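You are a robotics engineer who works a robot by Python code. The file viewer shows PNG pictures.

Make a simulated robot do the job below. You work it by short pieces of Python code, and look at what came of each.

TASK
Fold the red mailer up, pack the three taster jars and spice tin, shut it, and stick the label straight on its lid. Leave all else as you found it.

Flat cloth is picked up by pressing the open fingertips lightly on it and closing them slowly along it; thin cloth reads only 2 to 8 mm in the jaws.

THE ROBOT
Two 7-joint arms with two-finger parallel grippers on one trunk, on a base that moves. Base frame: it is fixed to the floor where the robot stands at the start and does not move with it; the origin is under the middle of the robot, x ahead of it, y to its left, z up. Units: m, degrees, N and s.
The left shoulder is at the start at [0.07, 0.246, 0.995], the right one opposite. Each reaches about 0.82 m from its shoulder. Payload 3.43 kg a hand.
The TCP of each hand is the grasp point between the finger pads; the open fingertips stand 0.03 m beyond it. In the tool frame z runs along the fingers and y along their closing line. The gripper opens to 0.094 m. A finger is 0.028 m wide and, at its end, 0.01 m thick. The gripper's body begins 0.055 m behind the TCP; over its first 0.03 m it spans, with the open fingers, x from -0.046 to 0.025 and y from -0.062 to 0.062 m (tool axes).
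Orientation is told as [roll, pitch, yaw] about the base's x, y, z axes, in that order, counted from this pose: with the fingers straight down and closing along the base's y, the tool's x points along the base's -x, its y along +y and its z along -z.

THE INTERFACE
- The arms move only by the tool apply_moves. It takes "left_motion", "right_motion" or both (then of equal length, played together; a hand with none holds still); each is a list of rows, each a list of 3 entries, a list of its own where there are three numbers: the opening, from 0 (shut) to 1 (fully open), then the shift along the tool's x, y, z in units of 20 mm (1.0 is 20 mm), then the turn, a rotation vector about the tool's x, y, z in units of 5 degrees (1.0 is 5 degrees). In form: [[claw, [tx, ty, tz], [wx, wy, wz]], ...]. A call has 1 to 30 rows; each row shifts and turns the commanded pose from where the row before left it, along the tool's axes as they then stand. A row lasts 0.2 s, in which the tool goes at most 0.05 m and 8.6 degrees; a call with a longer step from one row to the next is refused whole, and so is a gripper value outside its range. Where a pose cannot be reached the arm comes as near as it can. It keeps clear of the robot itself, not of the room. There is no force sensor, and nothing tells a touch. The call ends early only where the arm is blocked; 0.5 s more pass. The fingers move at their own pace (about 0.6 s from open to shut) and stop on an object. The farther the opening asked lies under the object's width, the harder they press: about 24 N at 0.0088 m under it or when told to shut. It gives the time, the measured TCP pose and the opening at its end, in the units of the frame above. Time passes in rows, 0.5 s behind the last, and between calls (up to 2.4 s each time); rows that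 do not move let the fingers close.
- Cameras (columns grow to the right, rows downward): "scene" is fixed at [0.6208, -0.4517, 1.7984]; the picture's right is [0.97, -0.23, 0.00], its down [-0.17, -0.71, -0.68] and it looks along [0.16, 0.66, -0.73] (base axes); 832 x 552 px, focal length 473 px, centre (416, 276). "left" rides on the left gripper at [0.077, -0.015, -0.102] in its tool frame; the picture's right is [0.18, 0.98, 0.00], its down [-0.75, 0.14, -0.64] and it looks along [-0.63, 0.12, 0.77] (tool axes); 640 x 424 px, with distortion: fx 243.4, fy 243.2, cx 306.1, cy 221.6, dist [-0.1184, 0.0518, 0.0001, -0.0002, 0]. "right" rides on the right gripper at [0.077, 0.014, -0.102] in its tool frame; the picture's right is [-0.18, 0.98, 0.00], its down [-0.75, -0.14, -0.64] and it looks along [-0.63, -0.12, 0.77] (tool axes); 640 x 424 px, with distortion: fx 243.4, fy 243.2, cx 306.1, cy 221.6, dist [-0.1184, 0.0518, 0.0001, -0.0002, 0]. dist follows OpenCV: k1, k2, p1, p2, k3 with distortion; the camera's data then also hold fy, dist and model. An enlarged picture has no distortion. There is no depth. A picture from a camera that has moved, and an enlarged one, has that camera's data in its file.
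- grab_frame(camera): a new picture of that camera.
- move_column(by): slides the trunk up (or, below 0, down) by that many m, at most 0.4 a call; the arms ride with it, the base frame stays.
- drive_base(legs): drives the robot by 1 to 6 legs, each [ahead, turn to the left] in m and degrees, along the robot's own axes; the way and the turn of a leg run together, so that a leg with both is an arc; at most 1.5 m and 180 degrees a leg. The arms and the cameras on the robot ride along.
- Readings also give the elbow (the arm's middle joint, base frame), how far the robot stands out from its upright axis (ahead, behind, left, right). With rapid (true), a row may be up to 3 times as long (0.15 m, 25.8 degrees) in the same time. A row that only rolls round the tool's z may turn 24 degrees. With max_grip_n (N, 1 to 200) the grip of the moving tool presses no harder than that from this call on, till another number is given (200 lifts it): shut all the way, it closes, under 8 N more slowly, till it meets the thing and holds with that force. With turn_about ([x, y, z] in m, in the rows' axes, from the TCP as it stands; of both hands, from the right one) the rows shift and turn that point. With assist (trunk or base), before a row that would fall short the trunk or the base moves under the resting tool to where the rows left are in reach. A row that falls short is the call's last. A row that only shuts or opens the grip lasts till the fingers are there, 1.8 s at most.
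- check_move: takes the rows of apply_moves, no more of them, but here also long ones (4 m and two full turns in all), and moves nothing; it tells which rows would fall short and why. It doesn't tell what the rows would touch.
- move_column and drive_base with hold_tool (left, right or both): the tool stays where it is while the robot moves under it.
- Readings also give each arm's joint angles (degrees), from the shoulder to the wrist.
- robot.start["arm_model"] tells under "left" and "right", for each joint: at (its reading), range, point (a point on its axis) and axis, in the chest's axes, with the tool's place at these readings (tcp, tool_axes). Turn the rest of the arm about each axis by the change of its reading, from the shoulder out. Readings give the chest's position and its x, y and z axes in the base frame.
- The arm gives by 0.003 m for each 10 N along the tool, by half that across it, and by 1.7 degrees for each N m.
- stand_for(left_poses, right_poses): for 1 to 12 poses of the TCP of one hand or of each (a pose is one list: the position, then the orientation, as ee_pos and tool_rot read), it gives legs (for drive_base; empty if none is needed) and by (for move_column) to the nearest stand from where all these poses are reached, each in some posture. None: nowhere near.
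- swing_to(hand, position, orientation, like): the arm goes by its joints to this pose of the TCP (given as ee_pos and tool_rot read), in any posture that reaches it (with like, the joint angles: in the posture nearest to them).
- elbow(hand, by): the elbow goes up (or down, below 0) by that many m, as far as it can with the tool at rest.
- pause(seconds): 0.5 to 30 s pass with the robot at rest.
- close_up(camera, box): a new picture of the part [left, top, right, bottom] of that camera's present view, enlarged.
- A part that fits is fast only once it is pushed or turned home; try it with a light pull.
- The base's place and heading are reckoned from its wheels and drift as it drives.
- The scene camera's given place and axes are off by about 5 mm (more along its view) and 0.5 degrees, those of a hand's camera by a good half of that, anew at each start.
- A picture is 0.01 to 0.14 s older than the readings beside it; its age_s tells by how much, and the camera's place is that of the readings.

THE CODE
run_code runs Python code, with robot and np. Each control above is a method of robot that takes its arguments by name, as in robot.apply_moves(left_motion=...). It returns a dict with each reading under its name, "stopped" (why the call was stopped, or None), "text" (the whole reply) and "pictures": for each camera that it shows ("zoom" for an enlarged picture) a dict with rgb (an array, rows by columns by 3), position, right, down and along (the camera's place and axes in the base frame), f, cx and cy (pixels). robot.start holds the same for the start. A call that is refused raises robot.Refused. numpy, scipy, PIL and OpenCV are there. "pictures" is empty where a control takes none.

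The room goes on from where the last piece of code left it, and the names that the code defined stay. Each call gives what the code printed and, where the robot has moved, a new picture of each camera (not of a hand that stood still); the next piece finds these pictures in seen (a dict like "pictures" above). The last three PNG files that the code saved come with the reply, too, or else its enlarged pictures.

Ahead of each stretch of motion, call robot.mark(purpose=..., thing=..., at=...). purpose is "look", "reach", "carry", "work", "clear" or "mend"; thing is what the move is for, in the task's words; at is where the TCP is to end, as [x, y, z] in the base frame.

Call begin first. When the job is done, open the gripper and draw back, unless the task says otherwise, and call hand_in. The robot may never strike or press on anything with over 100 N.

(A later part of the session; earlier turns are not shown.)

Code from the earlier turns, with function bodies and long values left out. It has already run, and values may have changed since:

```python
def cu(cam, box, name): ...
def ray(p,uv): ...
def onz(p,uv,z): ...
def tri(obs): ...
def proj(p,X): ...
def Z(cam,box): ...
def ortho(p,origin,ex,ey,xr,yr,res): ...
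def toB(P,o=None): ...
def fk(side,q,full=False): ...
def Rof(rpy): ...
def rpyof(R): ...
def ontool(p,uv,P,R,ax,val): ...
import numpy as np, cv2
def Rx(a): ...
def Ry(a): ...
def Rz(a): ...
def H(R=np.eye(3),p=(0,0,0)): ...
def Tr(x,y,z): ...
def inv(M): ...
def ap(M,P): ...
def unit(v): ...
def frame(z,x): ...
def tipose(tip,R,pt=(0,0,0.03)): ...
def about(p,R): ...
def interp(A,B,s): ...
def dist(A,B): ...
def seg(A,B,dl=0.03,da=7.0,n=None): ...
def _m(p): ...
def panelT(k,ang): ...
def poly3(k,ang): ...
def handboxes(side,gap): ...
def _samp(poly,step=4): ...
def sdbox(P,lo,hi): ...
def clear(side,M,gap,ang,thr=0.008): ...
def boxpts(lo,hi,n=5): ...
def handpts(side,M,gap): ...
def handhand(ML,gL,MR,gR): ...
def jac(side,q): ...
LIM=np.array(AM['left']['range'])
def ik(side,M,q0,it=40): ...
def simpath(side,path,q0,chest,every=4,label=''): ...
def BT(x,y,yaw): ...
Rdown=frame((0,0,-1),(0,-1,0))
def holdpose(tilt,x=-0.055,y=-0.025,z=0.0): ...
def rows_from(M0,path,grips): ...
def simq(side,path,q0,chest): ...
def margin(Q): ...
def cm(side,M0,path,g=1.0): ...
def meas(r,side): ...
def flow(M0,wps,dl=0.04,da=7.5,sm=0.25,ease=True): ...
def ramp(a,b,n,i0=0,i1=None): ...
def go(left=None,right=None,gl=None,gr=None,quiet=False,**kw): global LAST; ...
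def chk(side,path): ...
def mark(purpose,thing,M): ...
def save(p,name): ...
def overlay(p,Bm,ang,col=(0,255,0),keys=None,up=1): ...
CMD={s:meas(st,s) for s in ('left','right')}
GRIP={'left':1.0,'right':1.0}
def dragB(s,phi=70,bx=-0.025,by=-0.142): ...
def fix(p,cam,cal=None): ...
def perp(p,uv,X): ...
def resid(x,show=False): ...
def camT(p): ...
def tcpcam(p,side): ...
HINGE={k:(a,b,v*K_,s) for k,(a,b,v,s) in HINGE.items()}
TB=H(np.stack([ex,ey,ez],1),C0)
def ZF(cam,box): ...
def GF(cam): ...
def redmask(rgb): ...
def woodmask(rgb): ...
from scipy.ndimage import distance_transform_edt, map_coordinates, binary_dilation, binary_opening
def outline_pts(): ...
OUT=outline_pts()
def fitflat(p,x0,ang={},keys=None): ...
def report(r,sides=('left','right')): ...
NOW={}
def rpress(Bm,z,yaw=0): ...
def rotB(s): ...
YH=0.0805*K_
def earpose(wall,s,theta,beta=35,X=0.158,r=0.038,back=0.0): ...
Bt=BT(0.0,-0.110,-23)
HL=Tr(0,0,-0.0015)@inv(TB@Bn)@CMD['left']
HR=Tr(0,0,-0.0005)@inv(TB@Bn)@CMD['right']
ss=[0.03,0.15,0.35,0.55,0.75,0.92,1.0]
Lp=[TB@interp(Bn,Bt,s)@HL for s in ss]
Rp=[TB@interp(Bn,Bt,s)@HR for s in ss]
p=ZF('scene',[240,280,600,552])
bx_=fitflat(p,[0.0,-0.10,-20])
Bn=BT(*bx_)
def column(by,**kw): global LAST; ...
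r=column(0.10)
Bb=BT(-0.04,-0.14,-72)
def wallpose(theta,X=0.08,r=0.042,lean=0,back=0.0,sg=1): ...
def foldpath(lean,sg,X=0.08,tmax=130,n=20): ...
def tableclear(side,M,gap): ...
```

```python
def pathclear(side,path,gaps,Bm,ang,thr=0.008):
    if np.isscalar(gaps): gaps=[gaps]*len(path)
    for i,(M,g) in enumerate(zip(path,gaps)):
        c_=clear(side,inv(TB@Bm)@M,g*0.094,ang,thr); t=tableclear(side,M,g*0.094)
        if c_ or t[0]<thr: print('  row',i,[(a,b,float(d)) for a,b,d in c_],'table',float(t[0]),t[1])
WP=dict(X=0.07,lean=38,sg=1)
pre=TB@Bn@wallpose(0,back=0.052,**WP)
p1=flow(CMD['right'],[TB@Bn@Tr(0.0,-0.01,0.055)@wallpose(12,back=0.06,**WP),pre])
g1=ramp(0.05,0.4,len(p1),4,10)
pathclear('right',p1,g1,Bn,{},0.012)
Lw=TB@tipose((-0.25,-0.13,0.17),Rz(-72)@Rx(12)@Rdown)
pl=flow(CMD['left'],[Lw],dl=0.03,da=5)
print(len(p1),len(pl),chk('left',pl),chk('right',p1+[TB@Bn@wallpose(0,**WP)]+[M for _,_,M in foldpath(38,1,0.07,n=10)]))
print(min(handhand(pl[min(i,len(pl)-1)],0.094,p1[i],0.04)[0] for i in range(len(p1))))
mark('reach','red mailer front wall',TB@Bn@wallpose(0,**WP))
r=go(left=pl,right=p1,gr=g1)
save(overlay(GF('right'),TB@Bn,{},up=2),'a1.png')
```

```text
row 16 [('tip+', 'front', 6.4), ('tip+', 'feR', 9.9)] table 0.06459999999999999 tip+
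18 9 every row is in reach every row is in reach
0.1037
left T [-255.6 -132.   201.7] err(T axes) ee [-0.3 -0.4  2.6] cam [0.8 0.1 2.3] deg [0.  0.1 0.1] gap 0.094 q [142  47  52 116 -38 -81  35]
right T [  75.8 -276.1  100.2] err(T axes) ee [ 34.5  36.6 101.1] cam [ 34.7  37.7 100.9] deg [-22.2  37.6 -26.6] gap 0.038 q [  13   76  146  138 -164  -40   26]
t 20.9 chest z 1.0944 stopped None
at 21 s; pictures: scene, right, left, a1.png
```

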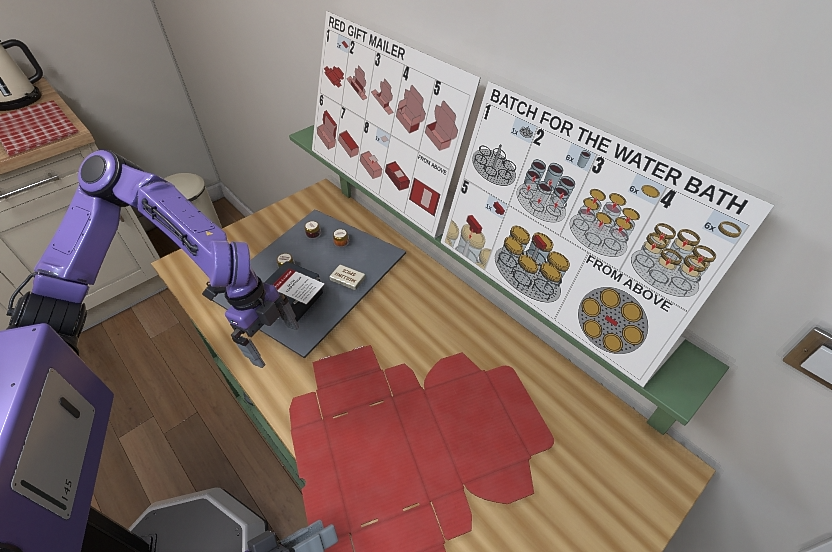

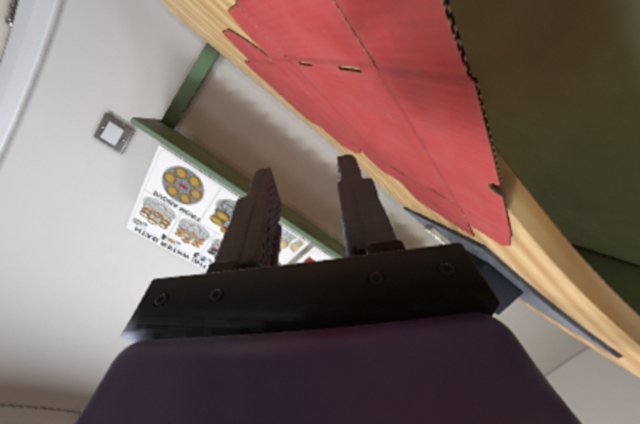

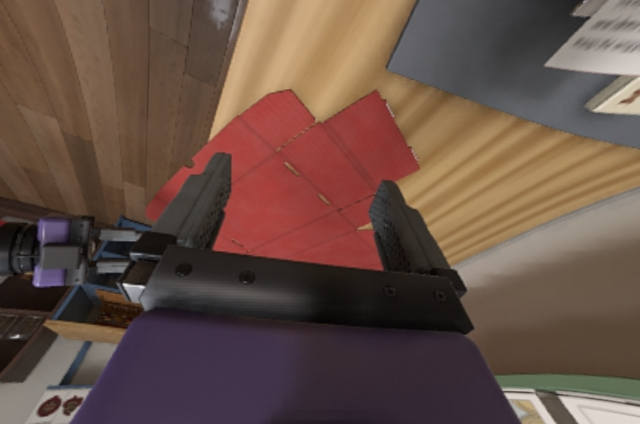

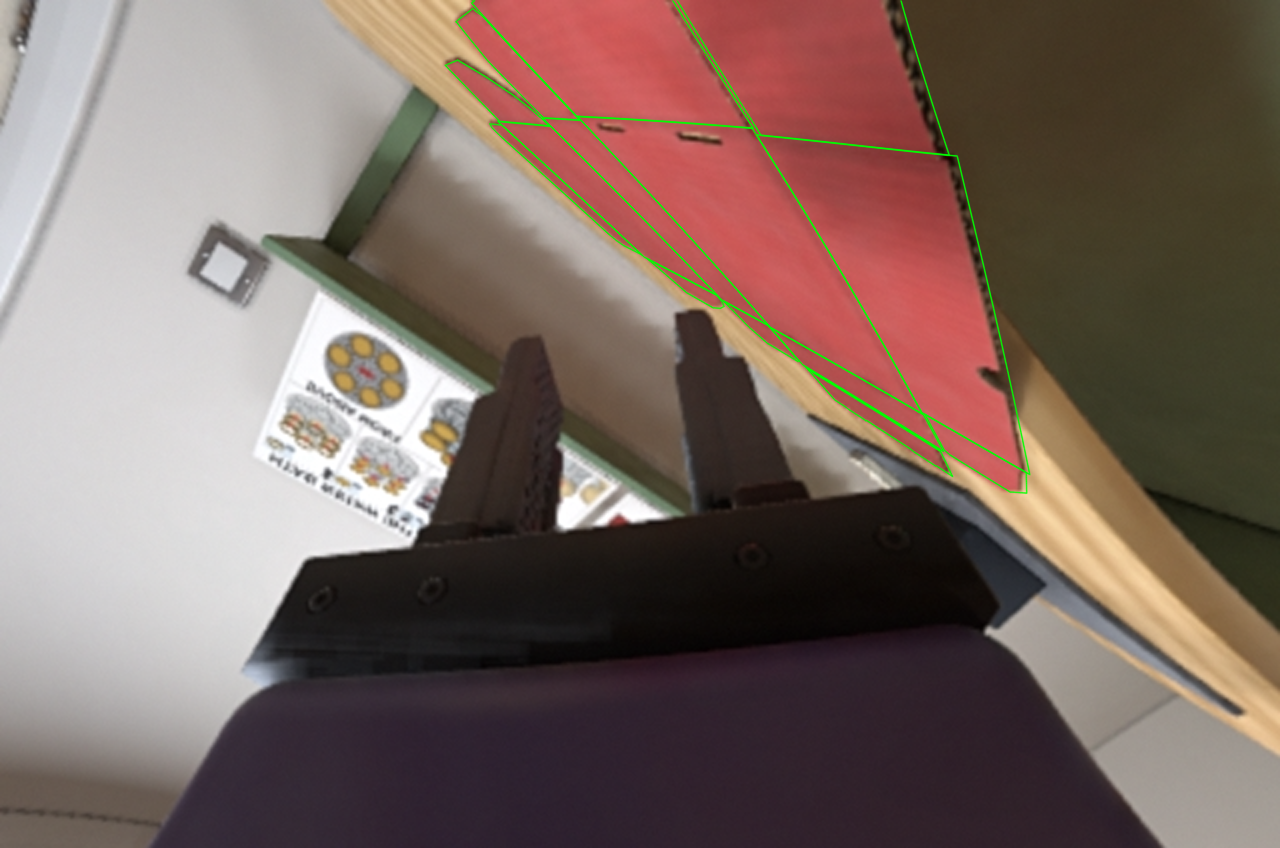

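```python
print(r['text']); print([k for k in r])
for i,M in enumerate(p1): print(i,np.round(dist(M,NOW['right']),4),end='; ')
print(); print([np.round(dist(M,NOW['left']),4) for M in pl[-3:]])
```

```text
time: 20.9
left_ee_pos: [0.461, 0.1614, 1.0239]
left_tool_rot: [0.2, -12.0, -43.1]
left_finger_gap: 0.094
left_joint angles: [141.7, 47.2, 51.7, 115.7, -38.3, -81.1, 35.0]
left_elbow: [0.2163, 0.4433, 1.2506]
right_ee_pos: [0.4943, -0.199, 0.9223]
right_tool_rot: [-65.4, -36.6, 97.9]
right_finger_gap: 0.038
right_joint angles: [12.6, 76.3, 146.1, 137.8, -164.0, -39.6, 25.7]
right_elbow: [0.112, -0.5232, 1.0193]
right hand out of reach, approached as far as the arm can: row 11 (row 11: joint 3, 5 at its end (1 is at the shoulder); short by 0.013 m and 8.0 degrees)
left joints allow a turn about the tool's z of: [260.0, -190.0]
right joints allow a turn about the tool's z of: [140.0, -190.0]
trunk travel left (down, up): [-0.675, 0.165]
robot x, y, heading: [-0.0003, 0.0012, 0.0]
stands out: [0.536, 0.272, 0.52, 0.597]
chest position: [-0.0004, 0.0002, 1.0944]
chest axes: [[1.0, 0.0, -0.0001], [0.0, 1.0, 0.0001], [0.0001, -0.0001, 1.0]]
['stopped', 'text', 'time', 'left_ee_pos', 'left_tool_rot', 'left_finger_gap', 'left_joint angles', 'left_elbow', 'right_ee_pos', 'right_tool_rot', 'right_finger_gap', 'right_joint angles', 'right_elbow', 'right hand out of reach, approached as far as the arm can', "left joints allow a turn about the tool's z of", "right joints allow a turn about the tool's z of", 'trunk travel left (down, up)', 'robot x, y, heading', 'stands out', 'chest position', 'chest axes', 'pictures']
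0 [ 0.0955 67.0099]; 1 [ 0.0846 59.5295]; 2 [ 0.0736 52.0491]; 3 [ 0.0627 44.5689]; 4 [ 0.0518 37.0889]; 5 [ 0.0408 29.6094]; 6 [ 0.0299 22.1309]; 7 [ 0.0191 14.6546]; 8 [0.0086 7.1879]; 9 [0.0048 0.7072]; 10 [0.0146 7.8269]; 11 [ 0.0253 15.2954]; 12 [ 0.0362 22.7719]; 13 [ 0.0471 30.2506]; 14 [ 0.0581 37.7292]; 15 [ 0.0723 44.753 ]; 16 [ 0.0976 49.1291]; 17 [ 0.1131 51.1243]; 
[array([0.0414, 6.6963]), array([0.0143, 2.2128]), array([0.0024, 0.1986])]
at 21 s; pictures: none, as the robot has not moved
```

```python
lib3=r'''
def go(left=None,right=None,gl=None,gr=None,quiet=False,**kw):
    global LAST,SHORT
    P={'left':left,'right':right}; G={'left':gl,'right':gr}; SHORT=False
    sides=[s for s in P if P[s] is not None]; n=max(len(P[s]) for s in sides)
    for s in sides:
        g=GRIP[s] if G[s] is None else G[s]
        g=[g]*len(P[s]) if np.isscalar(g) else list(g)
        P[s]=list(P[s])+[P[s][-1]]*(n-len(P[s])); G[s]=g+[g[-1]]*(n-len(g))
    for i in range(0,n,30):
        a={s+'_motion':rows_from(CMD[s],P[s][i:i+30],G[s][i:i+30]) for s in sides}
        r=robot.apply_moves(**a,**kw); LAST=r
        for s in sides: CMD[s]=P[s][i:i+30][-1].copy(); GRIP[s]=G[s][i:i+30][-1]
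        odd=[k for k in r if 'reach' in k or 'block' in k or 'short' in k or 'back' in k]
        if r['stopped'] or odd:
            print('!!! ENDED EARLY',r['stopped'],[(k,r[k]) for k in odd]); SHORT=True; break
    if not quiet or SHORT: report(r,sides)
    return r
def swing(side,M,like=None):
    global LAST
    kw={} if like is None else {'like':[float(v) for v in like]}
    r=robot.swing_to(hand=side,position=[float(v) for v in M[:3,3]],orientation=[float(v) for v in rpyof(M[:3,:3])],**kw); LAST=r
    CMD[side]=M.copy(); report(r,[side]); return r
def chestT(r=None):
    r=r or LAST; return H(np.array(r['chest axes']).T,r['chest position'])
def qnow(side): return np.array(LAST[side+'_joint angles'])
def allik(side,M,chest,n=60,seed=0):
    rng=np.random.default_rng(seed); out=[]
    for _ in range(n):
        q,e,P=ik(side,inv(chest)@M,rng.uniform(LIM[:,0]+10,LIM[:,1]-10),it=70)
        if e<5e-4 and all(np.abs(q-o).max()>10 for o in out): out.append(q)
    return out
def simrep(side,path,q0=None,chest=None):
    Q,w=simq(side,path,qnow(side) if q0 is None else q0,chestT() if chest is None else chest)
    print(side,'sim err %.4f'%w,'margin',np.round(margin(Q)).astype(int),'end',np.round(Q[-1]).astype(int),'max step',np.round(np.abs(np.diff(Q,axis=0)).max()) if len(Q)>1 else 0); return Q
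'''
open('lib3.py','w').write(lib3); exec(lib3)
CMD['left'][2,3]+=0.0023
ch=chestT()
def seq(lean,X):
    W_=dict(X=X,lean=lean,sg=1)
    a=[TB@Bn@wallpose(0,back=b,**W_) for b in (0.052,0.025,0)]
    fp=[M for _,_,M in foldpath(lean,1,X,n=16)]
    bk=[TB@Bb@wallpose(t,**W_) for t in (120,110,100,90)]
    p4=flow(bk[-1],[TB@Bb@wallpose(90,back=0.07,**W_),TB@Bb@Tr(0.05,0,0.08)@earpose('back',1,0,35,back=0.05),TB@Bb@earpose('back',1,0,35,back=0.05)])
    p5=[TB@Bb@earpose('back',1,t,35) for t in range(0,131,10)]
    return a+fp+bk,p4,p5
A,p4,p5=seq(38,0.07)
for q0 in sorted(allik('right',A[0],ch,120),key=lambda q:q[0]):
    Q,w=simq('right',A,q0,ch); Q2,w2=simq('right',p4+p5,Q[-1],ch)
    print(np.round(q0).astype(int),'%.3f'%w,'m',int(margin(Q).min()),'step',int(np.abs(np.diff(Q,axis=0)).max()),np.round(Q[-5]).astype(int),'| %.3f'%w2,'m',int(margin(Q2).min()),'step',int(np.abs(np.diff(Q2,axis=0)).max()),np.round(Q2[-1]).astype(int))
```

```text
[ -9  68 147 119  49 -26 101] 0.000 m 0 step 14 [ 29  40 145 111  64  82 165] | 0.020 m 0 step 22 [  7  67 147 137  -1  50 172]
[  1  72 134 119  61 -30  94] 0.000 m 0 step 14 [ 28  39 147 111  62  84 164] | 0.020 m 0 step 22 [  7  67 147 137  -1  50 172]
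[ 16  75 118 119  70 -35  90] 0.001 m 0 step 35 [116  45  41 111 164  29 135] | 0.020 m 0 step 71 [  7  67 147 137  -1  50 172]
[  25   76  108  119 -125   37 -111] 0.000 m 9 step 35 [133  16  13 111  71 -45 -76] | 0.145 m 0 step 112 [ 104   77   43  138  -23   45 -141]
[ 28  76 104 119  75 -38  88] 0.001 m 0 step 35 [116  45  41 111 164  29 135] | 0.020 m 0 step 71 [  7  67 147 137  -1  50 172]
[ 47  77  84 119  81 -42  87] 0.001 m 0 step 28 [116  45  41 111 164  29 135] | 0.020 m 0 step 71 [  7  67 147 137  -1  50 172]
[  53   76   77  119 -119   43 -116] 0.000 m 13 step 28 [131  22  17 111  61 -40 -72] | 0.044 m 0 step 29 [ 139  -20  -14  136  164  -80 -172]
[ 57  76  73 119  84 -44  86] 0.001 m 0 step 25 [116  45  41 111 164  29 135] | 0.020 m 0 step 71 [  7  67 147 137  -1  50 172]
[  66   75   63  119 -117   47 -118] 0.000 m 13 step 24 [129  26  21 111  52 -36 -68] | 0.000 m 5 step 37 [ 104   77   43  138  -23   45 -141]
[ 75  74  53 119  91 -50  86] 0.001 m 0 step 20 [116  45  41 111 164  29 135] | 0.020 m 0 step 71 [  7  67 147 137  -1  50 172]
[  76   74   52  119 -115   50 -120] 0.000 m 13 step 21 [128  30  24 111  44 -34 -63] | 0.000 m 5 step 25 [ 107   76   40  138  -24   45 -140]
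[  86   71   41  119 -113   54 -123] 0.000 m 13 step 16 [125  34  28 111  33 -31 -56] | 0.000 m 5 step 19 [ 112   74   35  138  -25   46 -137]
[ 92  68  33 119 100 -58  87] 0.001 m 0 step 15 [116  45  41 111 164  29 135] | 0.020 m 0 step 71 [  7  67 147 137  -1  50 172]
[100  61  22 119 108 -66  89] 0.001 m 0 step 15 [116  45  41 111 164  29 135] | 0.020 m 0 step 71 [  7  67 147 137  -1  50 172]
[ 100  -18  -22  119 -105  163 -151] 0.000 m 0 step 18 [ 135  -14   -4  111 -113   75   62] | 0.000 m 1 step 31 [137  15   0 138 -47  71 -78]
[ 101  -17  -21  119 -142 -160  172] 0.143 m 0 step 81 [ 128   30   24  111 -154   34  100] | 0.000 m 0 step 41 [137  19   1 138 -46  70 -80]
[ 103   57   18  119 -107   70 -128] 0.000 m 13 step 12 [117  44  40 111   3 -29 -33] | 0.000 m 5 step 12 [ 123   67   22  138  -30   48 -127]
[ 104   -7  -16  119 -164 -146  153] 0.143 m 0 step 81 [ 128   30   24  111 -154   34  100] | 0.000 m 0 step 41 [137  19   1 138 -46  70 -80]
[ 107    2  -12  119 -101  134 -142] 0.000 m 0 step 18 [ 135  -14   -4  111 -113   75   62] | 0.000 m 1 step 31 [137  15   0 138 -47  71 -78]
[ 108   44    8  119 -104   85 -132] 0.000 m 13 step 19 [106  51  53 111 -21 -32 -14] | 0.000 m 5 step 17 [ 130   58   14  138  -35   51 -116]
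[ 108   14   -6  119  160 -119  122] 0.001 m 0 step 31 [103  52  57 111 138  33 153] | 0.020 m 0 step 71 [  7  67 147 137  -1  50 172]
[109  40   6 119 129 -89  99] 0.001 m 0 step 16 [107  50  52 111 144  32 149] | 0.020 m 0 step 71 [  7  67 147 137  -1  50 172]
[ 109   19   -4  119 -101  114 -138] 0.000 m 0 step 18 [ 135  -10   -2  111 -115   71   64] | 0.000 m 1 step 31 [137  15   0 138 -47  71 -78]
[ 109   30    1  119  140 -101  107] 0.001 m 0 step 30 [103  52  57 111 138  33 153] | 0.020 m 0 step 71 [  7  67 147 137  -1  50 172]
[153 147  -2 119 115  32 -14] 0.109 m 0 step 34 [170 147  -8 131  53  78 158] | 0.091 m 0 step 71 [  7  67 147 137  -1  50 172]
[155 135  -9 119 -25 -23 161] 0.109 m 0 step 105 [170 147  -8 131  53  78 158] | 0.091 m 0 step 71 [  7  67 147 137  -1  50 172]
[157 128 -13 119 164  21 -47] 0.109 m 0 step 54 [170 147  -8 131  53  78 158] | 0.091 m 0 step 71 [  7  67 147 137  -1  50 172]
[161 120 -21 119  24 -21 119] 0.109 m 0 step 105 [170 147  -8 131  53  78 158] | 0.091 m 0 step 71 [  7  67 147 137  -1  50 172]
[ 162  119  -22  119 -164   22  -75] 0.109 m 0 step 67 [170 147  -8 131 -83 -78  22] | 0.091 m 0 step 41 [ 133   52   11  138  -38   54 -109]
[166 116 -27 119  39 -24 107] 0.109 m 0 step 105 [170 147  -8 131  53  78 158] | 0.091 m 0 step 71 [  7  67 147 137  -1  50 172]
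[ 170  113  -33  119 -145   26  -92] 0.109 m 0 step 67 [170 147  -8 131 -83 -78  22] | 0.091 m 0 step 41 [ 133   52   11  138  -38   54 -109]
at 21 s; pictures: none, as the robot has not moved
```

```python
qg=np.array([103,57,18,119,-107,70,-128.]); qc=qnow('right')
def jpath(side,q0,q1,n=20):
    return [chestT()@H(*fk(side,q0+(q1-q0)*s)[::-1]) for s in np.linspace(0,1,n)]
for up,bk in ((0,0.052),(0.0,0.075),(0.03,0.075),(0.07,0.06)):
    Mt=TB@Bn@Tr(0,0,up)@wallpose(0,back=bk,**WP)
    q1,e,_=ik('right',inv(ch)@Mt,qg); J=jpath('right',qc,q1)
    print(up,bk,np.round(q1),'tcp path',[np.round(ap(inv(TB),M[:3,3])*1000).astype(int).tolist() for M in J[::4]])
    pathclear('right',J,0.4,Bn,{},0.02)
```

```text
0 0.052 [ 103.   57.   18.  119. -107.   70. -129.] tcp path [[75, -277, 99], [-30, -276, 55], [-101, -292, 44], [-111, -304, 34], [-52, -306, 12]]
  row 19 [('tip+', 'front', 19.7), ('tip-', 'front', 18.1), ('tip-', 'feR', 19.5)] table 0.06 tip+
0.0 0.075 [ 106.   61.   14.  120. -112.   70. -128.] tcp path [[75, -277, 99], [-28, -279, 53], [-95, -299, 39], [-103, -315, 29], [-43, -323, 10]]
0.03 0.075 [ 116.   65.    9.  125. -111.   65. -125.] tcp path [[75, -277, 99], [-28, -280, 60], [-93, -301, 50], [-99, -318, 45], [-40, -324, 34]]
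0.07 0.06 [ 127.   66.    5.  130. -105.   58. -123.] tcp path [[75, -277, 99], [-30, -278, 71], [-96, -298, 67], [-102, -313, 69], [-43, -315, 67]]
at 21 s; pictures: none, as the robot has not moved
```

```python
pre=TB@Bn@wallpose(0,back=0.062,**WP); q1,e,_=ik('right',inv(ch)@pre,qg)
GRIP['right']=0.4
mark('reach','red mailer front wall',TB@Bn@wallpose(0,**WP))
r=swing('right',pre,q1)
p=ZF('scene',[240,280,600,552]); bx_=fitflat(p,bx_)
save(overlay(GF('right'),TB@BT(*bx_),{},up=2),'a1.png')
```

```text
right T [  44.6 -322.1   -0.6] err(T axes) ee [ 1.2  0.  -0.2] cam [0.6 1.4 0.5] deg [ 0.1 -0.1  0.1] gap 0.038 q [ 105   58   16  120 -109   71 -128]
t 24.6 chest z 1.0941 stopped None
fit [  0.0007  -0.096  -22.5681] inliers 308 / 394
at 25 s; pictures: scene, right, a1.png
```

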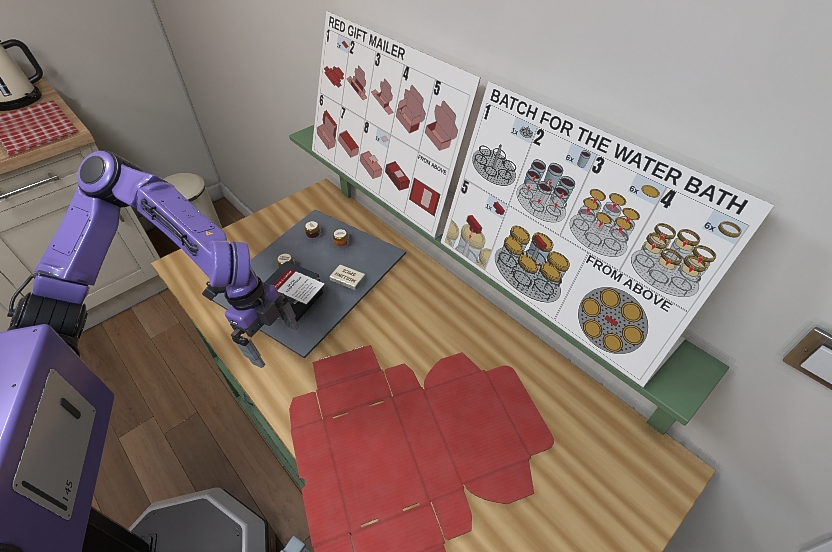

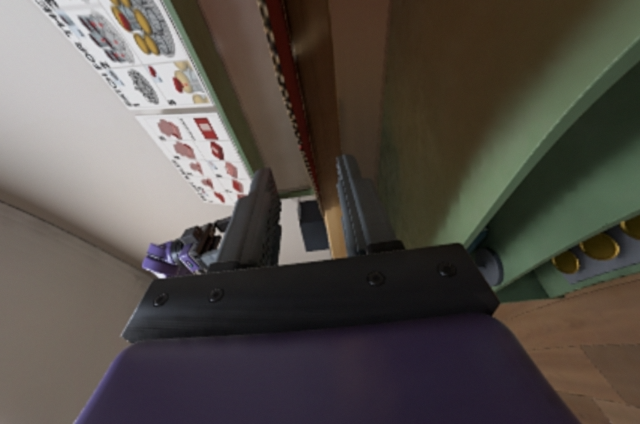

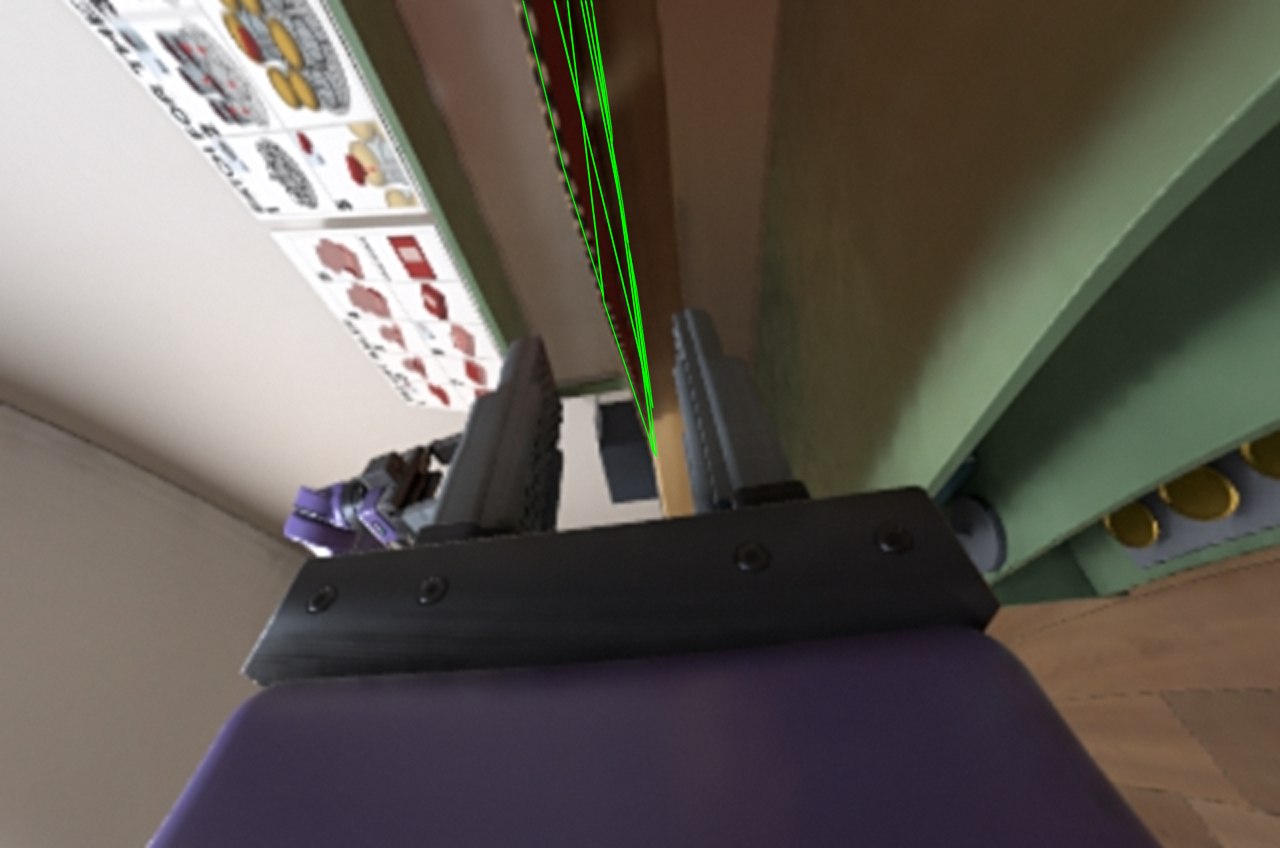

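```python
Bn=BT(*bx_)
G0=TB@Bn@wallpose(0,**WP)
mark('reach','red mailer front wall',G0)
r=go(right=[TB@Bn@wallpose(0,back=b,**WP) for b in (0.048,0.024,0.006,0,0)],gr=[0.35,0.3,0.25,0.2,0.0])
fp=foldpath(38,1,0.07,tmax=125,n=20)
path=[Tr(0,0,0.001*min(1,t/20))@M for _,t,M in fp]
print(max(dist(a,b)[1] for a,b in zip([G0]+path,path)))
simrep('right',path)
mark('work','red mailer front wall',path[-1])
if not SHORT and r['right_finger_gap']<0.006:
    r=go(right=path[:10],gr=0.0)
    Bm,t,_=fp[9]; print(t)
    save(overlay(ZF('scene',[240,280,600,552]),TB@Bm,{'front':t}),'a1.png')
```

```text
right T [  27.7 -263.3   -0.5] err(T axes) ee [1.1 0.4 1. ] cam [ 1.1  1.  -0.1] deg [ 0.2 -0.   0.3] gap 0.0067 q [ 100   48   25  114  -99   71 -130]
t 26.2 chest z 1.0941 stopped None
7.4524702796066755
right sim err 0.0001 margin [ 29  51 110  17  72 100  47] end [122  41  37 114   0 -24 -34] max step 9.0
at 26 s; pictures: scene, right
```

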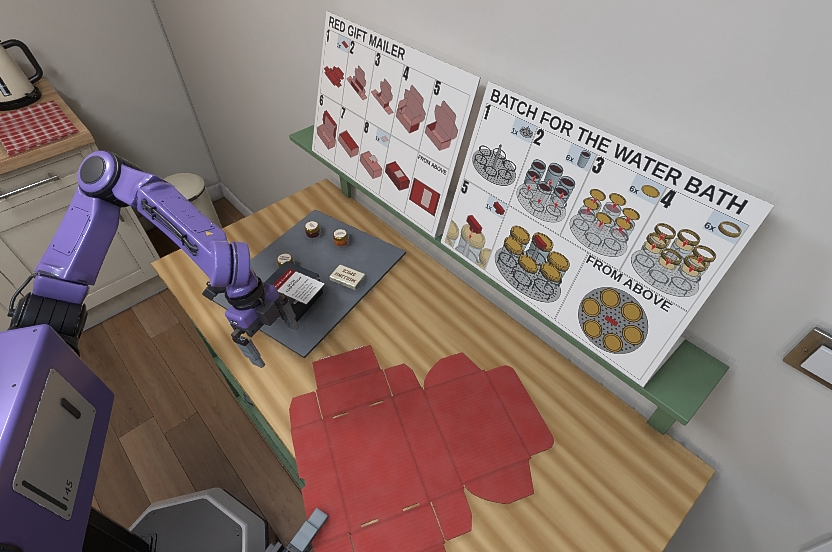

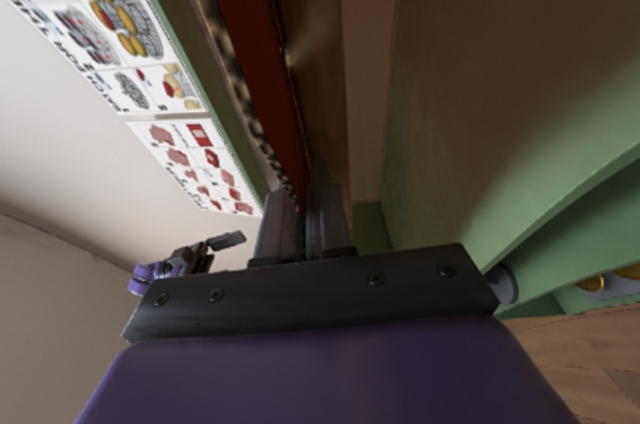

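```python
r=go(right=path[:10],gr=0.0)
Bm,t,_=fp[9]; print(t)
save(overlay(ZF('scene',[240,280,600,552]),TB@Bm,{'front':t}),'a1.png')
```

```text
right T [   0.1 -251.3   59.5] err(T axes) ee [ 1.1 -0.7  1.1] cam [0.8 0.3 0.3] deg [ 0.2 -0.   0.3] gap 0.0075 q [141  31  17 127 -43  10 -66]
t 28.8 chest z 1.0951 stopped None
62.5
at 29 s; pictures: scene, right, a1.png
```

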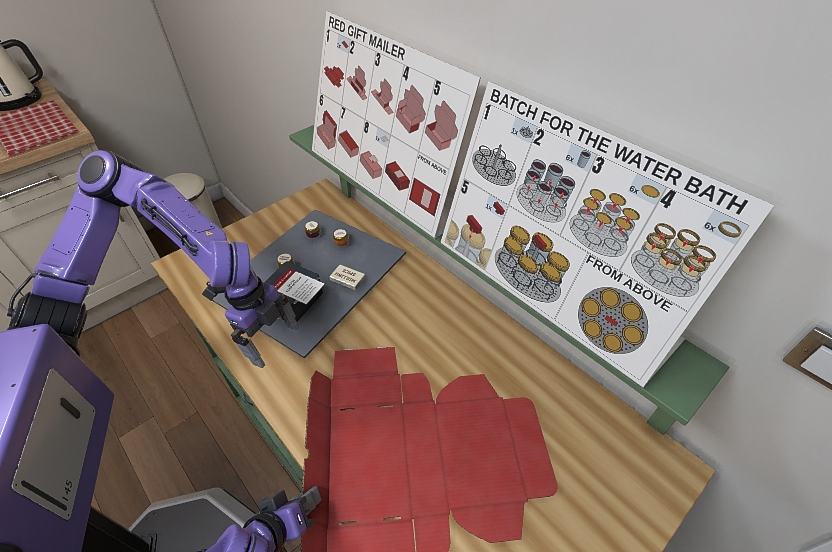

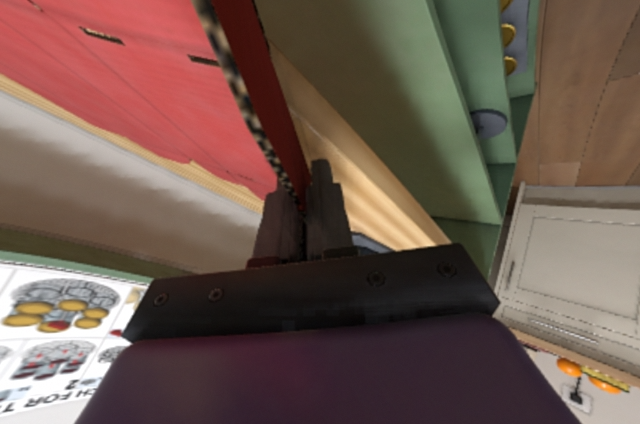

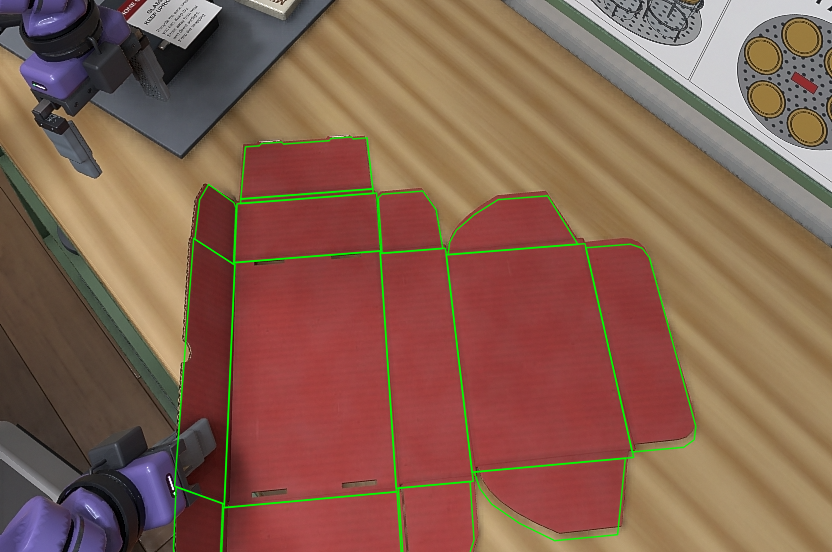

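```python
r=go(right=path[10:]+[path[-1]],gr=0.0)
save(overlay(ZF('scene',[240,280,600,552]),TB@Bb,{'front':125}),'a1.png')
```

```text
right T [ -52.5 -236.3   54.7] err(T axes) ee [ 0.7  0.5 -0.8] cam [ 0.7  1.4 -0.3] deg [-0.2 -0.1 -0. ] gap 0.0068 q [121  42  37 114  -1 -24 -32]
t 31.5 chest z 1.0951 stopped None
at 31 s; pictures: scene, right, a1.png
```

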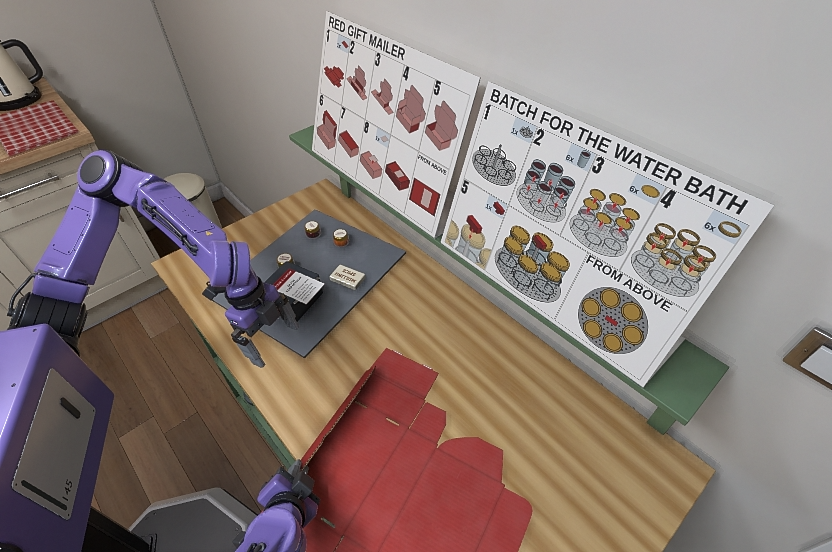

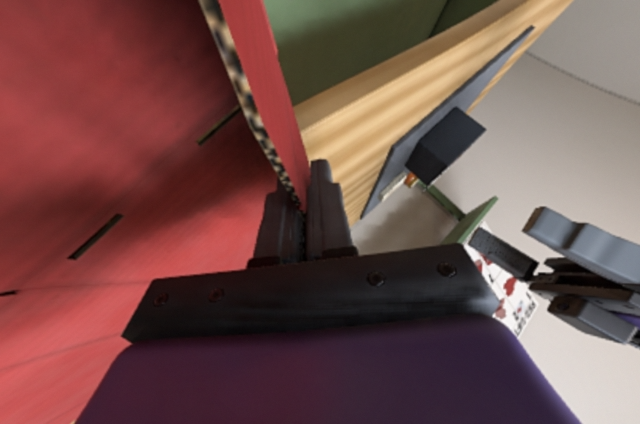

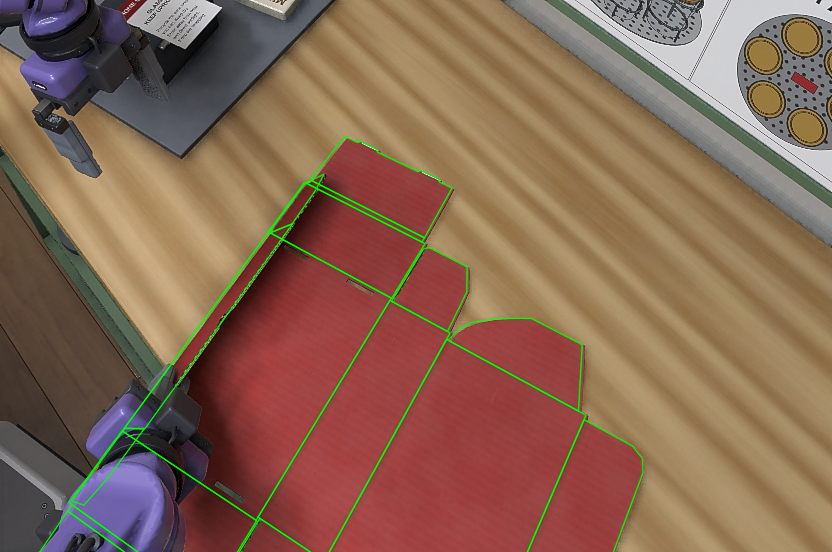

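```python
path=[TB@Tr(0,0,0.001)@Bb@wallpose(t,**WP) for t in (120,112,104,97,92,90)]
mark('clear','red mailer front wall',path[-1])
r=go(right=path,gr=[0,0,0.15,0.35,0.55,0.6])
def hingeangle(P,Bm,k,ang):
    "fold angle of panel k from one of its points (base frame)"
    par,ax,v,sg=HINGE[k]; q=ap(inv(TB@Bm@panelT(par,ang)),P)
    o=(q[1]-v/1000)*np.sign(v) if ax=='x' else (q[0]-v/1000)*np.sign(v)
    return np.degrees(np.arctan2(q[2],o))%360
p=ZF('scene',[270,330,470,530]); save(overlay(p,TB@Bb,{'front':90}),'a1.png'); save(overlay(GF('right'),TB@Bb,{'front':90},up=2),'a2.png')
```

```text
right T [ -88.5 -248.6   65.5] err(T axes) ee [ 0.7  0.6 -0.9] cam [ 0.6  0.3 -1.3] deg [0.1 0.1 0. ] gap 0.056 q [147   7  26 130  -8  14 -32]
t 33.1 chest z 1.0951 stopped None
at 33 s; pictures: scene, right, a1.png, a2.png
```

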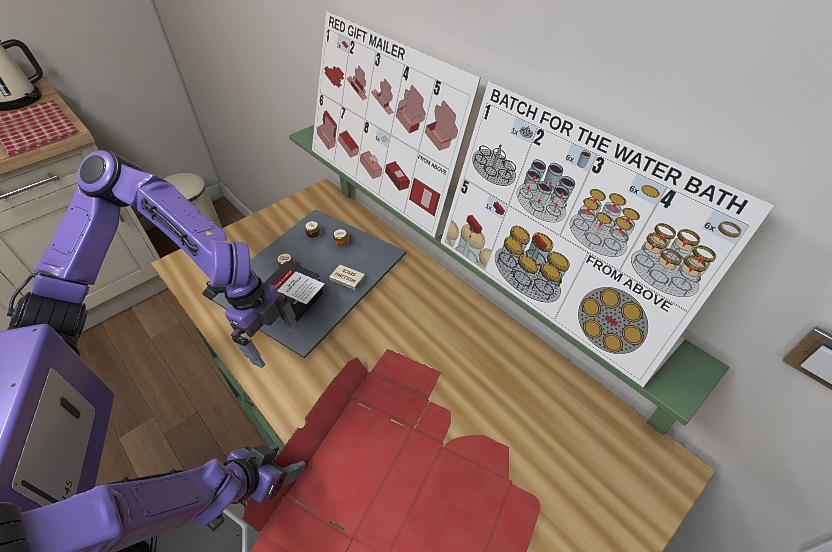

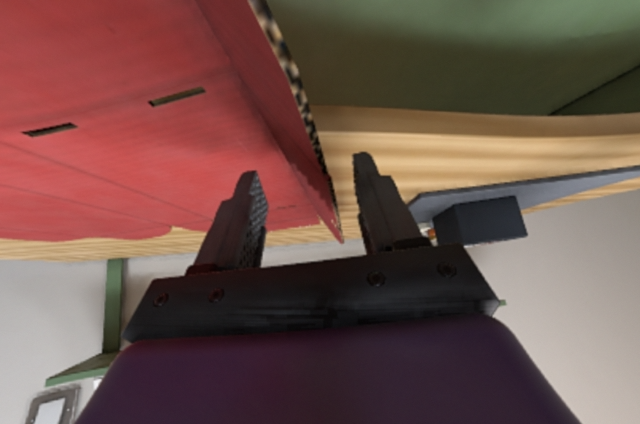

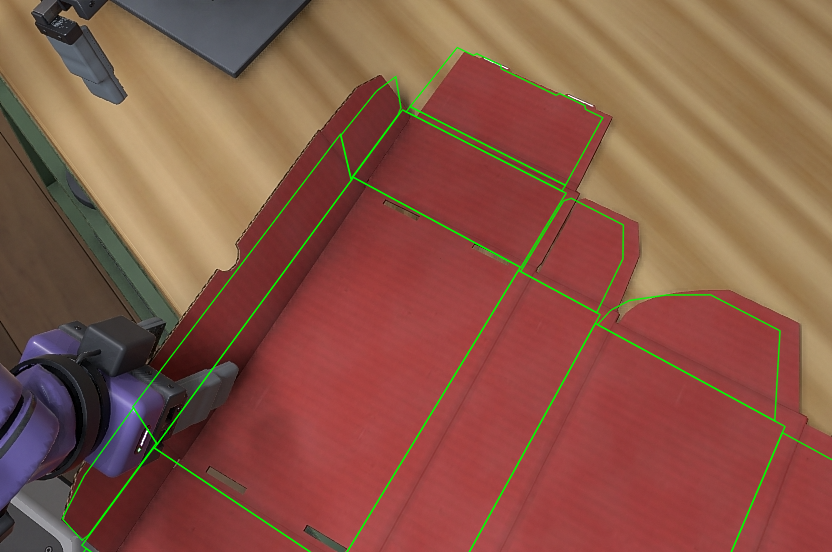

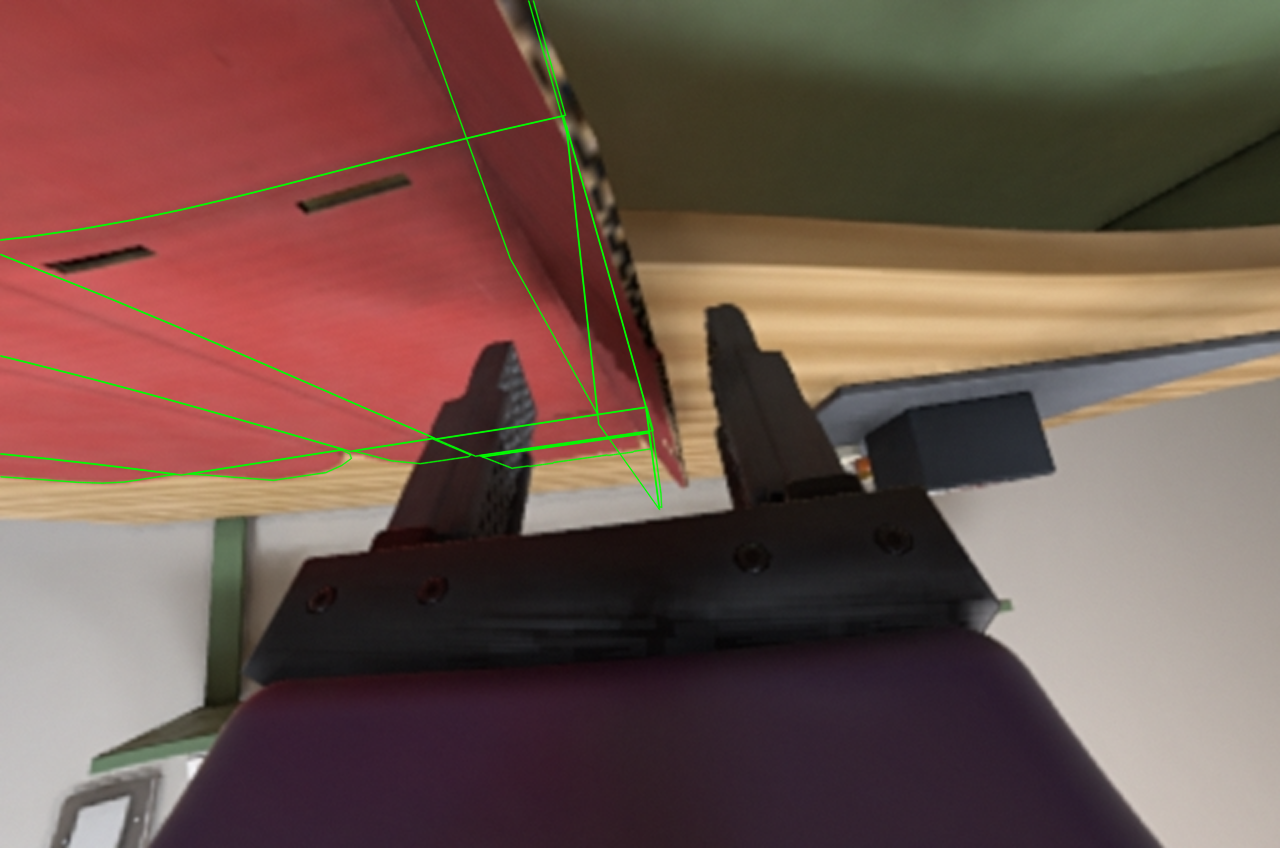

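```python
def edgedt(p):
    m=binary_opening(redmask(p['rgb']),iterations=2); w=woodmask(p['rgb'])
    edge=m&binary_dilation(~m)&binary_dilation(w,iterations=4); return distance_transform_edt(~edge)
def fitang(ps,Bm,ang,k,keys,rng):
    out=[]
    dts=[edgedt(p) for p in ps]
    for a in rng:
        A=dict(ang); A[k]=a; P=ap(TB@Bm,np.vstack([ap(panelT(j,A),OUT[j]) for j in keys])); c_=0
        for p,dt in zip(ps,dts):
            uv=proj(p,P); c_+=np.minimum(map_coordinates(dt,[uv[:,1],uv[:,0]],order=1,cval=50),5).mean()
        out.append(c_)
    i=int(np.argmin(out)); print(k,'angle',rng[i],'cost',round(out[i],2)); return rng[i]
pw=ZF('scene',[240,280,600,552]); bx_=fitflat(pw,[-0.033,-0.14,-73],keys=[k for k in OUT if k not in('front','feL','feR')]); Bn=BT(*bx_)
a=fitang([p],Bn,{},'front',['front','feL'],np.arange(40,100,0.5))
save(overlay(p,TB@Bn,{'front':a}),'a1.png')
print(clear('right',inv(TB@Bn)@NOW['right'],0.056,{'front':a},0.02))
save(overlay(GF('left'),TB@Bn,{'front':a},up=2),'a2.png')
```

```text
fit [ -0.025   -0.1327 -69.9781] inliers 147 / 301
front angle 64.5 cost 1.16
[('tip+', 'front', np.float64(15.7)), ('fin+', 'front', np.float64(16.3))]
at 33 s; pictures: a1.png, a2.png
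```

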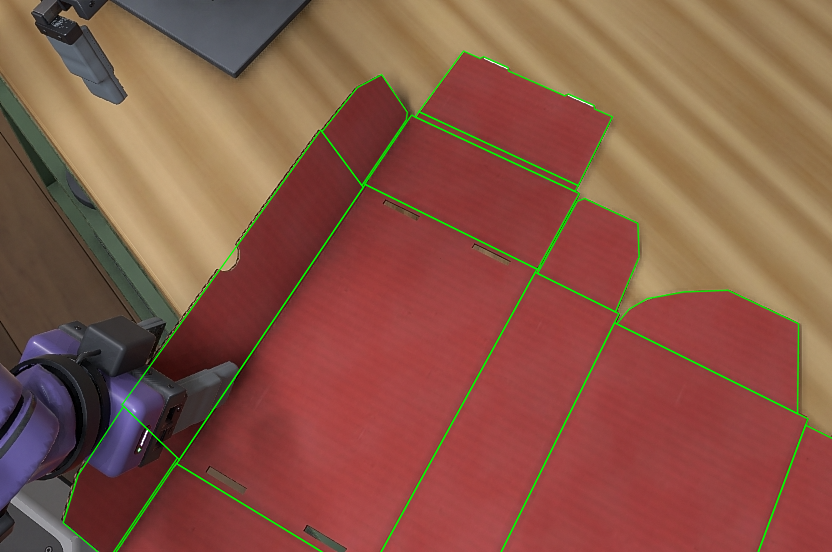

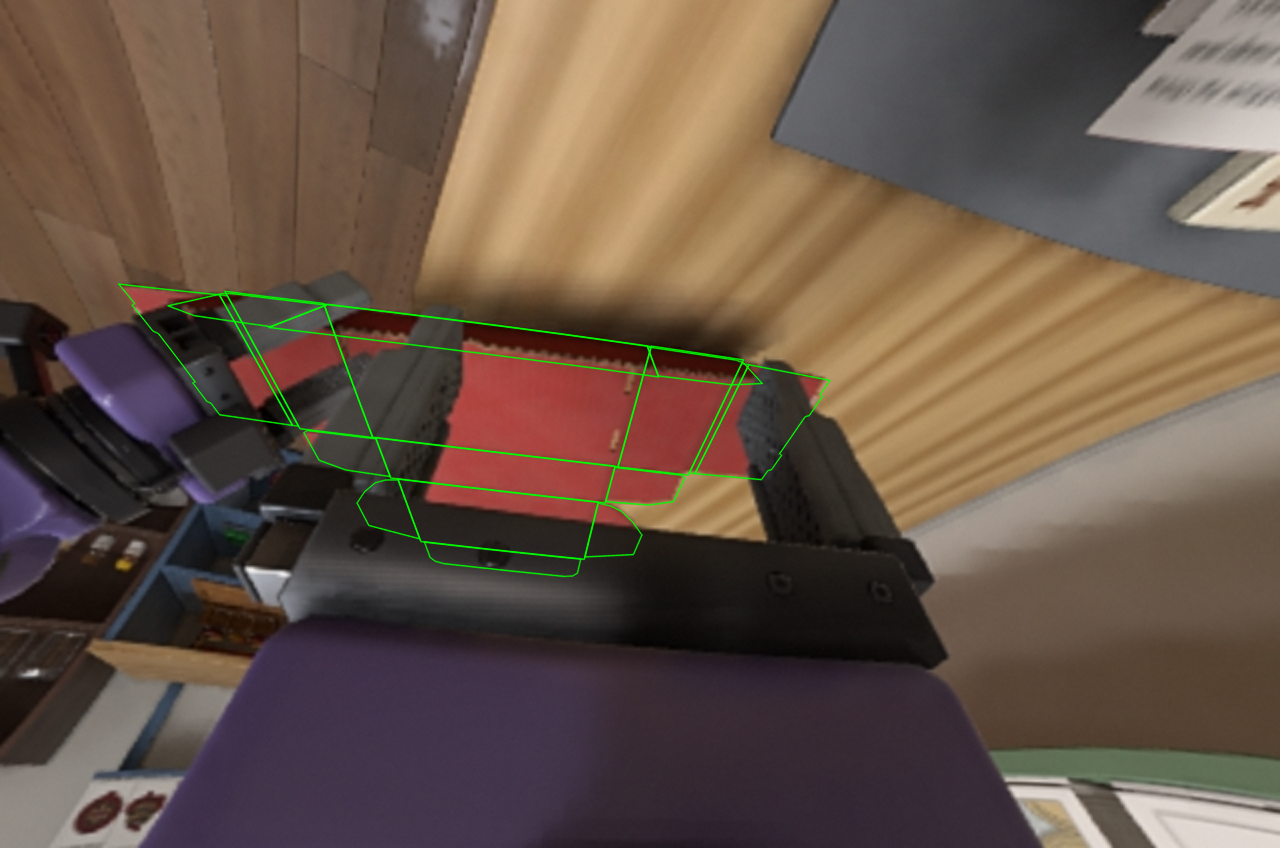

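```python
pl_=GF('left'); pr_=GF('right')
for nm,pp in (('left',pl_),):
    z_=ZF('left',[300,150,430,230]); save(z_,'a1.png')
z2_=ZF('scene',[330,345,400,400]); save(z2_,'a2.png')
for lean,X,rr_ in ((38,0.07,0.042),(30,0.07,0.042),(20,0.07,0.044),(20,0.07,0.05)):
  for t in (145,150,155):
    M=wallpose(t,X=X,r=rr_,lean=lean,sg=1)
    print(lean,rr_,t,[(a_,b_,float(d)) for a_,b_,d in clear('right',M,0.007,{'front':t},0.006) if b_!='front'],tableclear('right',TB@Bb@M,0.007))
```

```text
38 0.042 145 [] (np.float64(0.0135), 'tip-')
38 0.042 150 [('tip-', 'base', 5.7), ('body', 'base', 4.5), ('body', 'outR', -1.3)] (np.float64(0.010199999999999999), 'tip-')
38 0.042 155 [('tip-', 'base', 2.6), ('body', 'base', -3.6), ('body', 'outR', -6.7), ('upper', 'outR', 1.7)] (np.float64(0.0033), 'body')
30 0.042 145 [] (np.float64(0.014), 'tip-')
30 0.042 150 [('body', 'base', 5.1), ('body', 'outR', 2.6)] (np.float64(0.0107), 'tip-')
30 0.042 155 [('tip-', 'base', 3.5), ('body', 'base', -3.5), ('body', 'outR', -5.0)] (np.float64(0.0013), 'body')
20 0.044 145 [] (np.float64(0.0157), 'tip-')
20 0.044 150 [] (np.float64(0.0121), 'tip-')
20 0.044 155 [('tip-', 'base', 5.4), ('body', 'base', -1.4), ('body', 'outR', -1.3)] (np.float64(0.0034), 'body')
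20 0.05 145 [] (np.float64(0.0188), 'tip-')
20 0.05 150 [] (np.float64(0.0146), 'tip-')
20 0.05 155 [('body', 'base', -0.1), ('body', 'outR', 0.2)] (np.float64(0.004), 'body')
at 33 s; pictures: a1.png, a2.png
```

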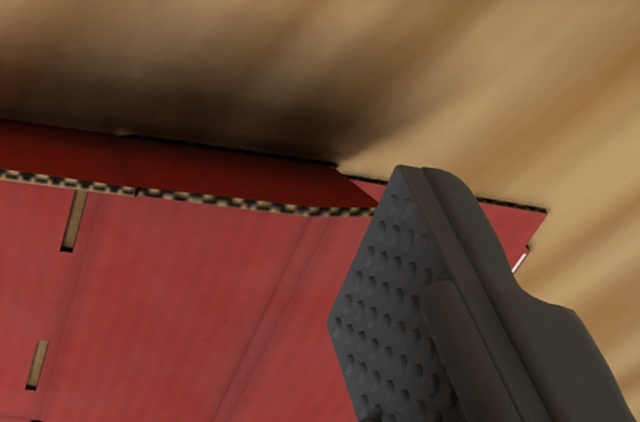

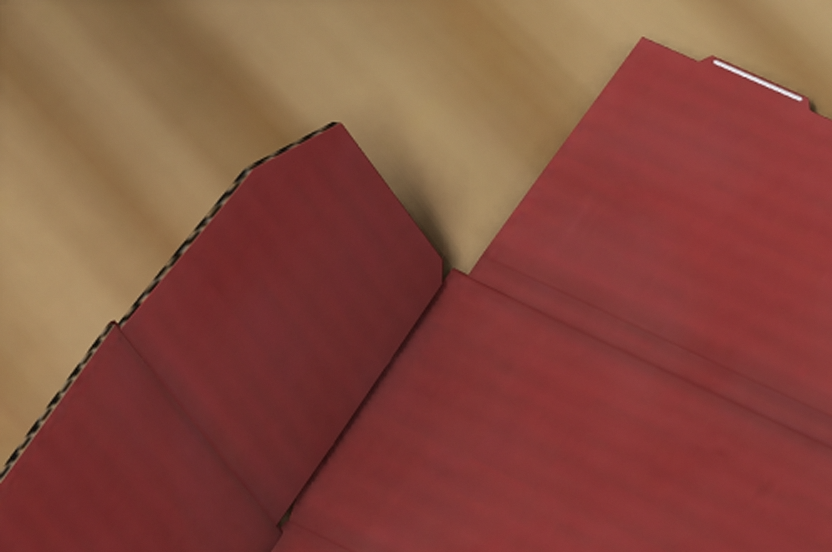

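```python
P_,e_=tri([(z2_,(116,322)),(z_,(137,196))]); print(ap(inv(TB@Bn),P_),e_,hingeangle(P_,Bn,'front',{}))
WP=dict(X=0.07,lean=32,sg=1)
G=TB@Bn@wallpose(75,**WP)
p0=seg(CMD['right'],G,0.02,7)
ts=[75,82,90,98,106,114,122,130,137,143,148,150,150,150,150,150]
def Bi(t): return interp(Bn,Bb,np.clip((t-75)/50,0,1))
p1=[TB@Tr(0,0,0.001)@Bi(t)@wallpose(t,**WP) for t in ts]
p2=[TB@Tr(0,0,0.001)@Bb@wallpose(t,**WP) for t in (146,138,130,122,114,106,98,91,85,81,80)]
simrep('right',p0+p1+p2); print(len(p0))
mark('work','red mailer front wall',p1[-1])
r=go(right=p0+[G],gr=ramp(0.6,0.12,len(p0))+[0])
if not SHORT: r=go(right=p1,gr=0)
s150=ZF('right',[120,0,480,260]); save(overlay(s150,TB@Bb,{'front':150}),'a3.png')
if not SHORT: r=go(right=p2,gr=[0]*8+[0.15,0.4,0.55])
pw=ZF('scene',[240,280,600,552]); bx_=fitflat(pw,[-0.04,-0.14,-72],keys=[k for k in OUT if k not in('front','feL','feR')]); Bn=BT(*bx_)
p=ZF('scene',[270,330,470,530]); a=fitang([p],Bn,{},'front',['front','feL'],np.arange(40,110,0.5))
save(overlay(p,TB@Bn,{'front':a}),'a1.png'); save(overlay(GF('left'),TB@Bn,{'front':a},up=2),'a2.png')
```

```text
[-0.1198 -0.1123  0.0632] [0.0004, 0.0004] 62.67795820562983
right sim err 0.0002 margin [ 13   9 102  13 142 106 140] end [157 -12  28 130  -2  11 -23] max step 10.0
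3
right T [ -86.3 -245.2   65.6] err(T axes) ee [1.5 1.2 1.5] cam [1.1 2.  0.2] deg [ 0.2 -0.3  0.1] gap 0.0074 q [157 -15  27 130   0  14 -30]
t 34.5 chest z 1.0952 stopped None
right T [ -34.  -229.7   39.1] err(T axes) ee [ 0.3 -1.9  3.6] cam [-0.1 -0.9  3.7] deg [ 0.3 -0.3 -0.6] gap 0.0074 q [105  41  44  94  23 -57 -29]
t 38.0 chest z 1.0952 stopped None
right T [-101.6 -249.8   66.3] err(T axes) ee [-0.6 -1.1 -0.9] cam [-0.4  1.4 -1.1] deg [ 0.2  0.  -0.1] gap 0.0519 q [156 -12  28 130   0  11 -26]
t 41.2 chest z 1.095 stopped None
fit [ -0.0442  -0.1393 -70.0289] inliers 151 / 301
front angle 80.0 cost 1.7
at 41 s; pictures: scene, right, a3.png, a1.png, a2.png
```

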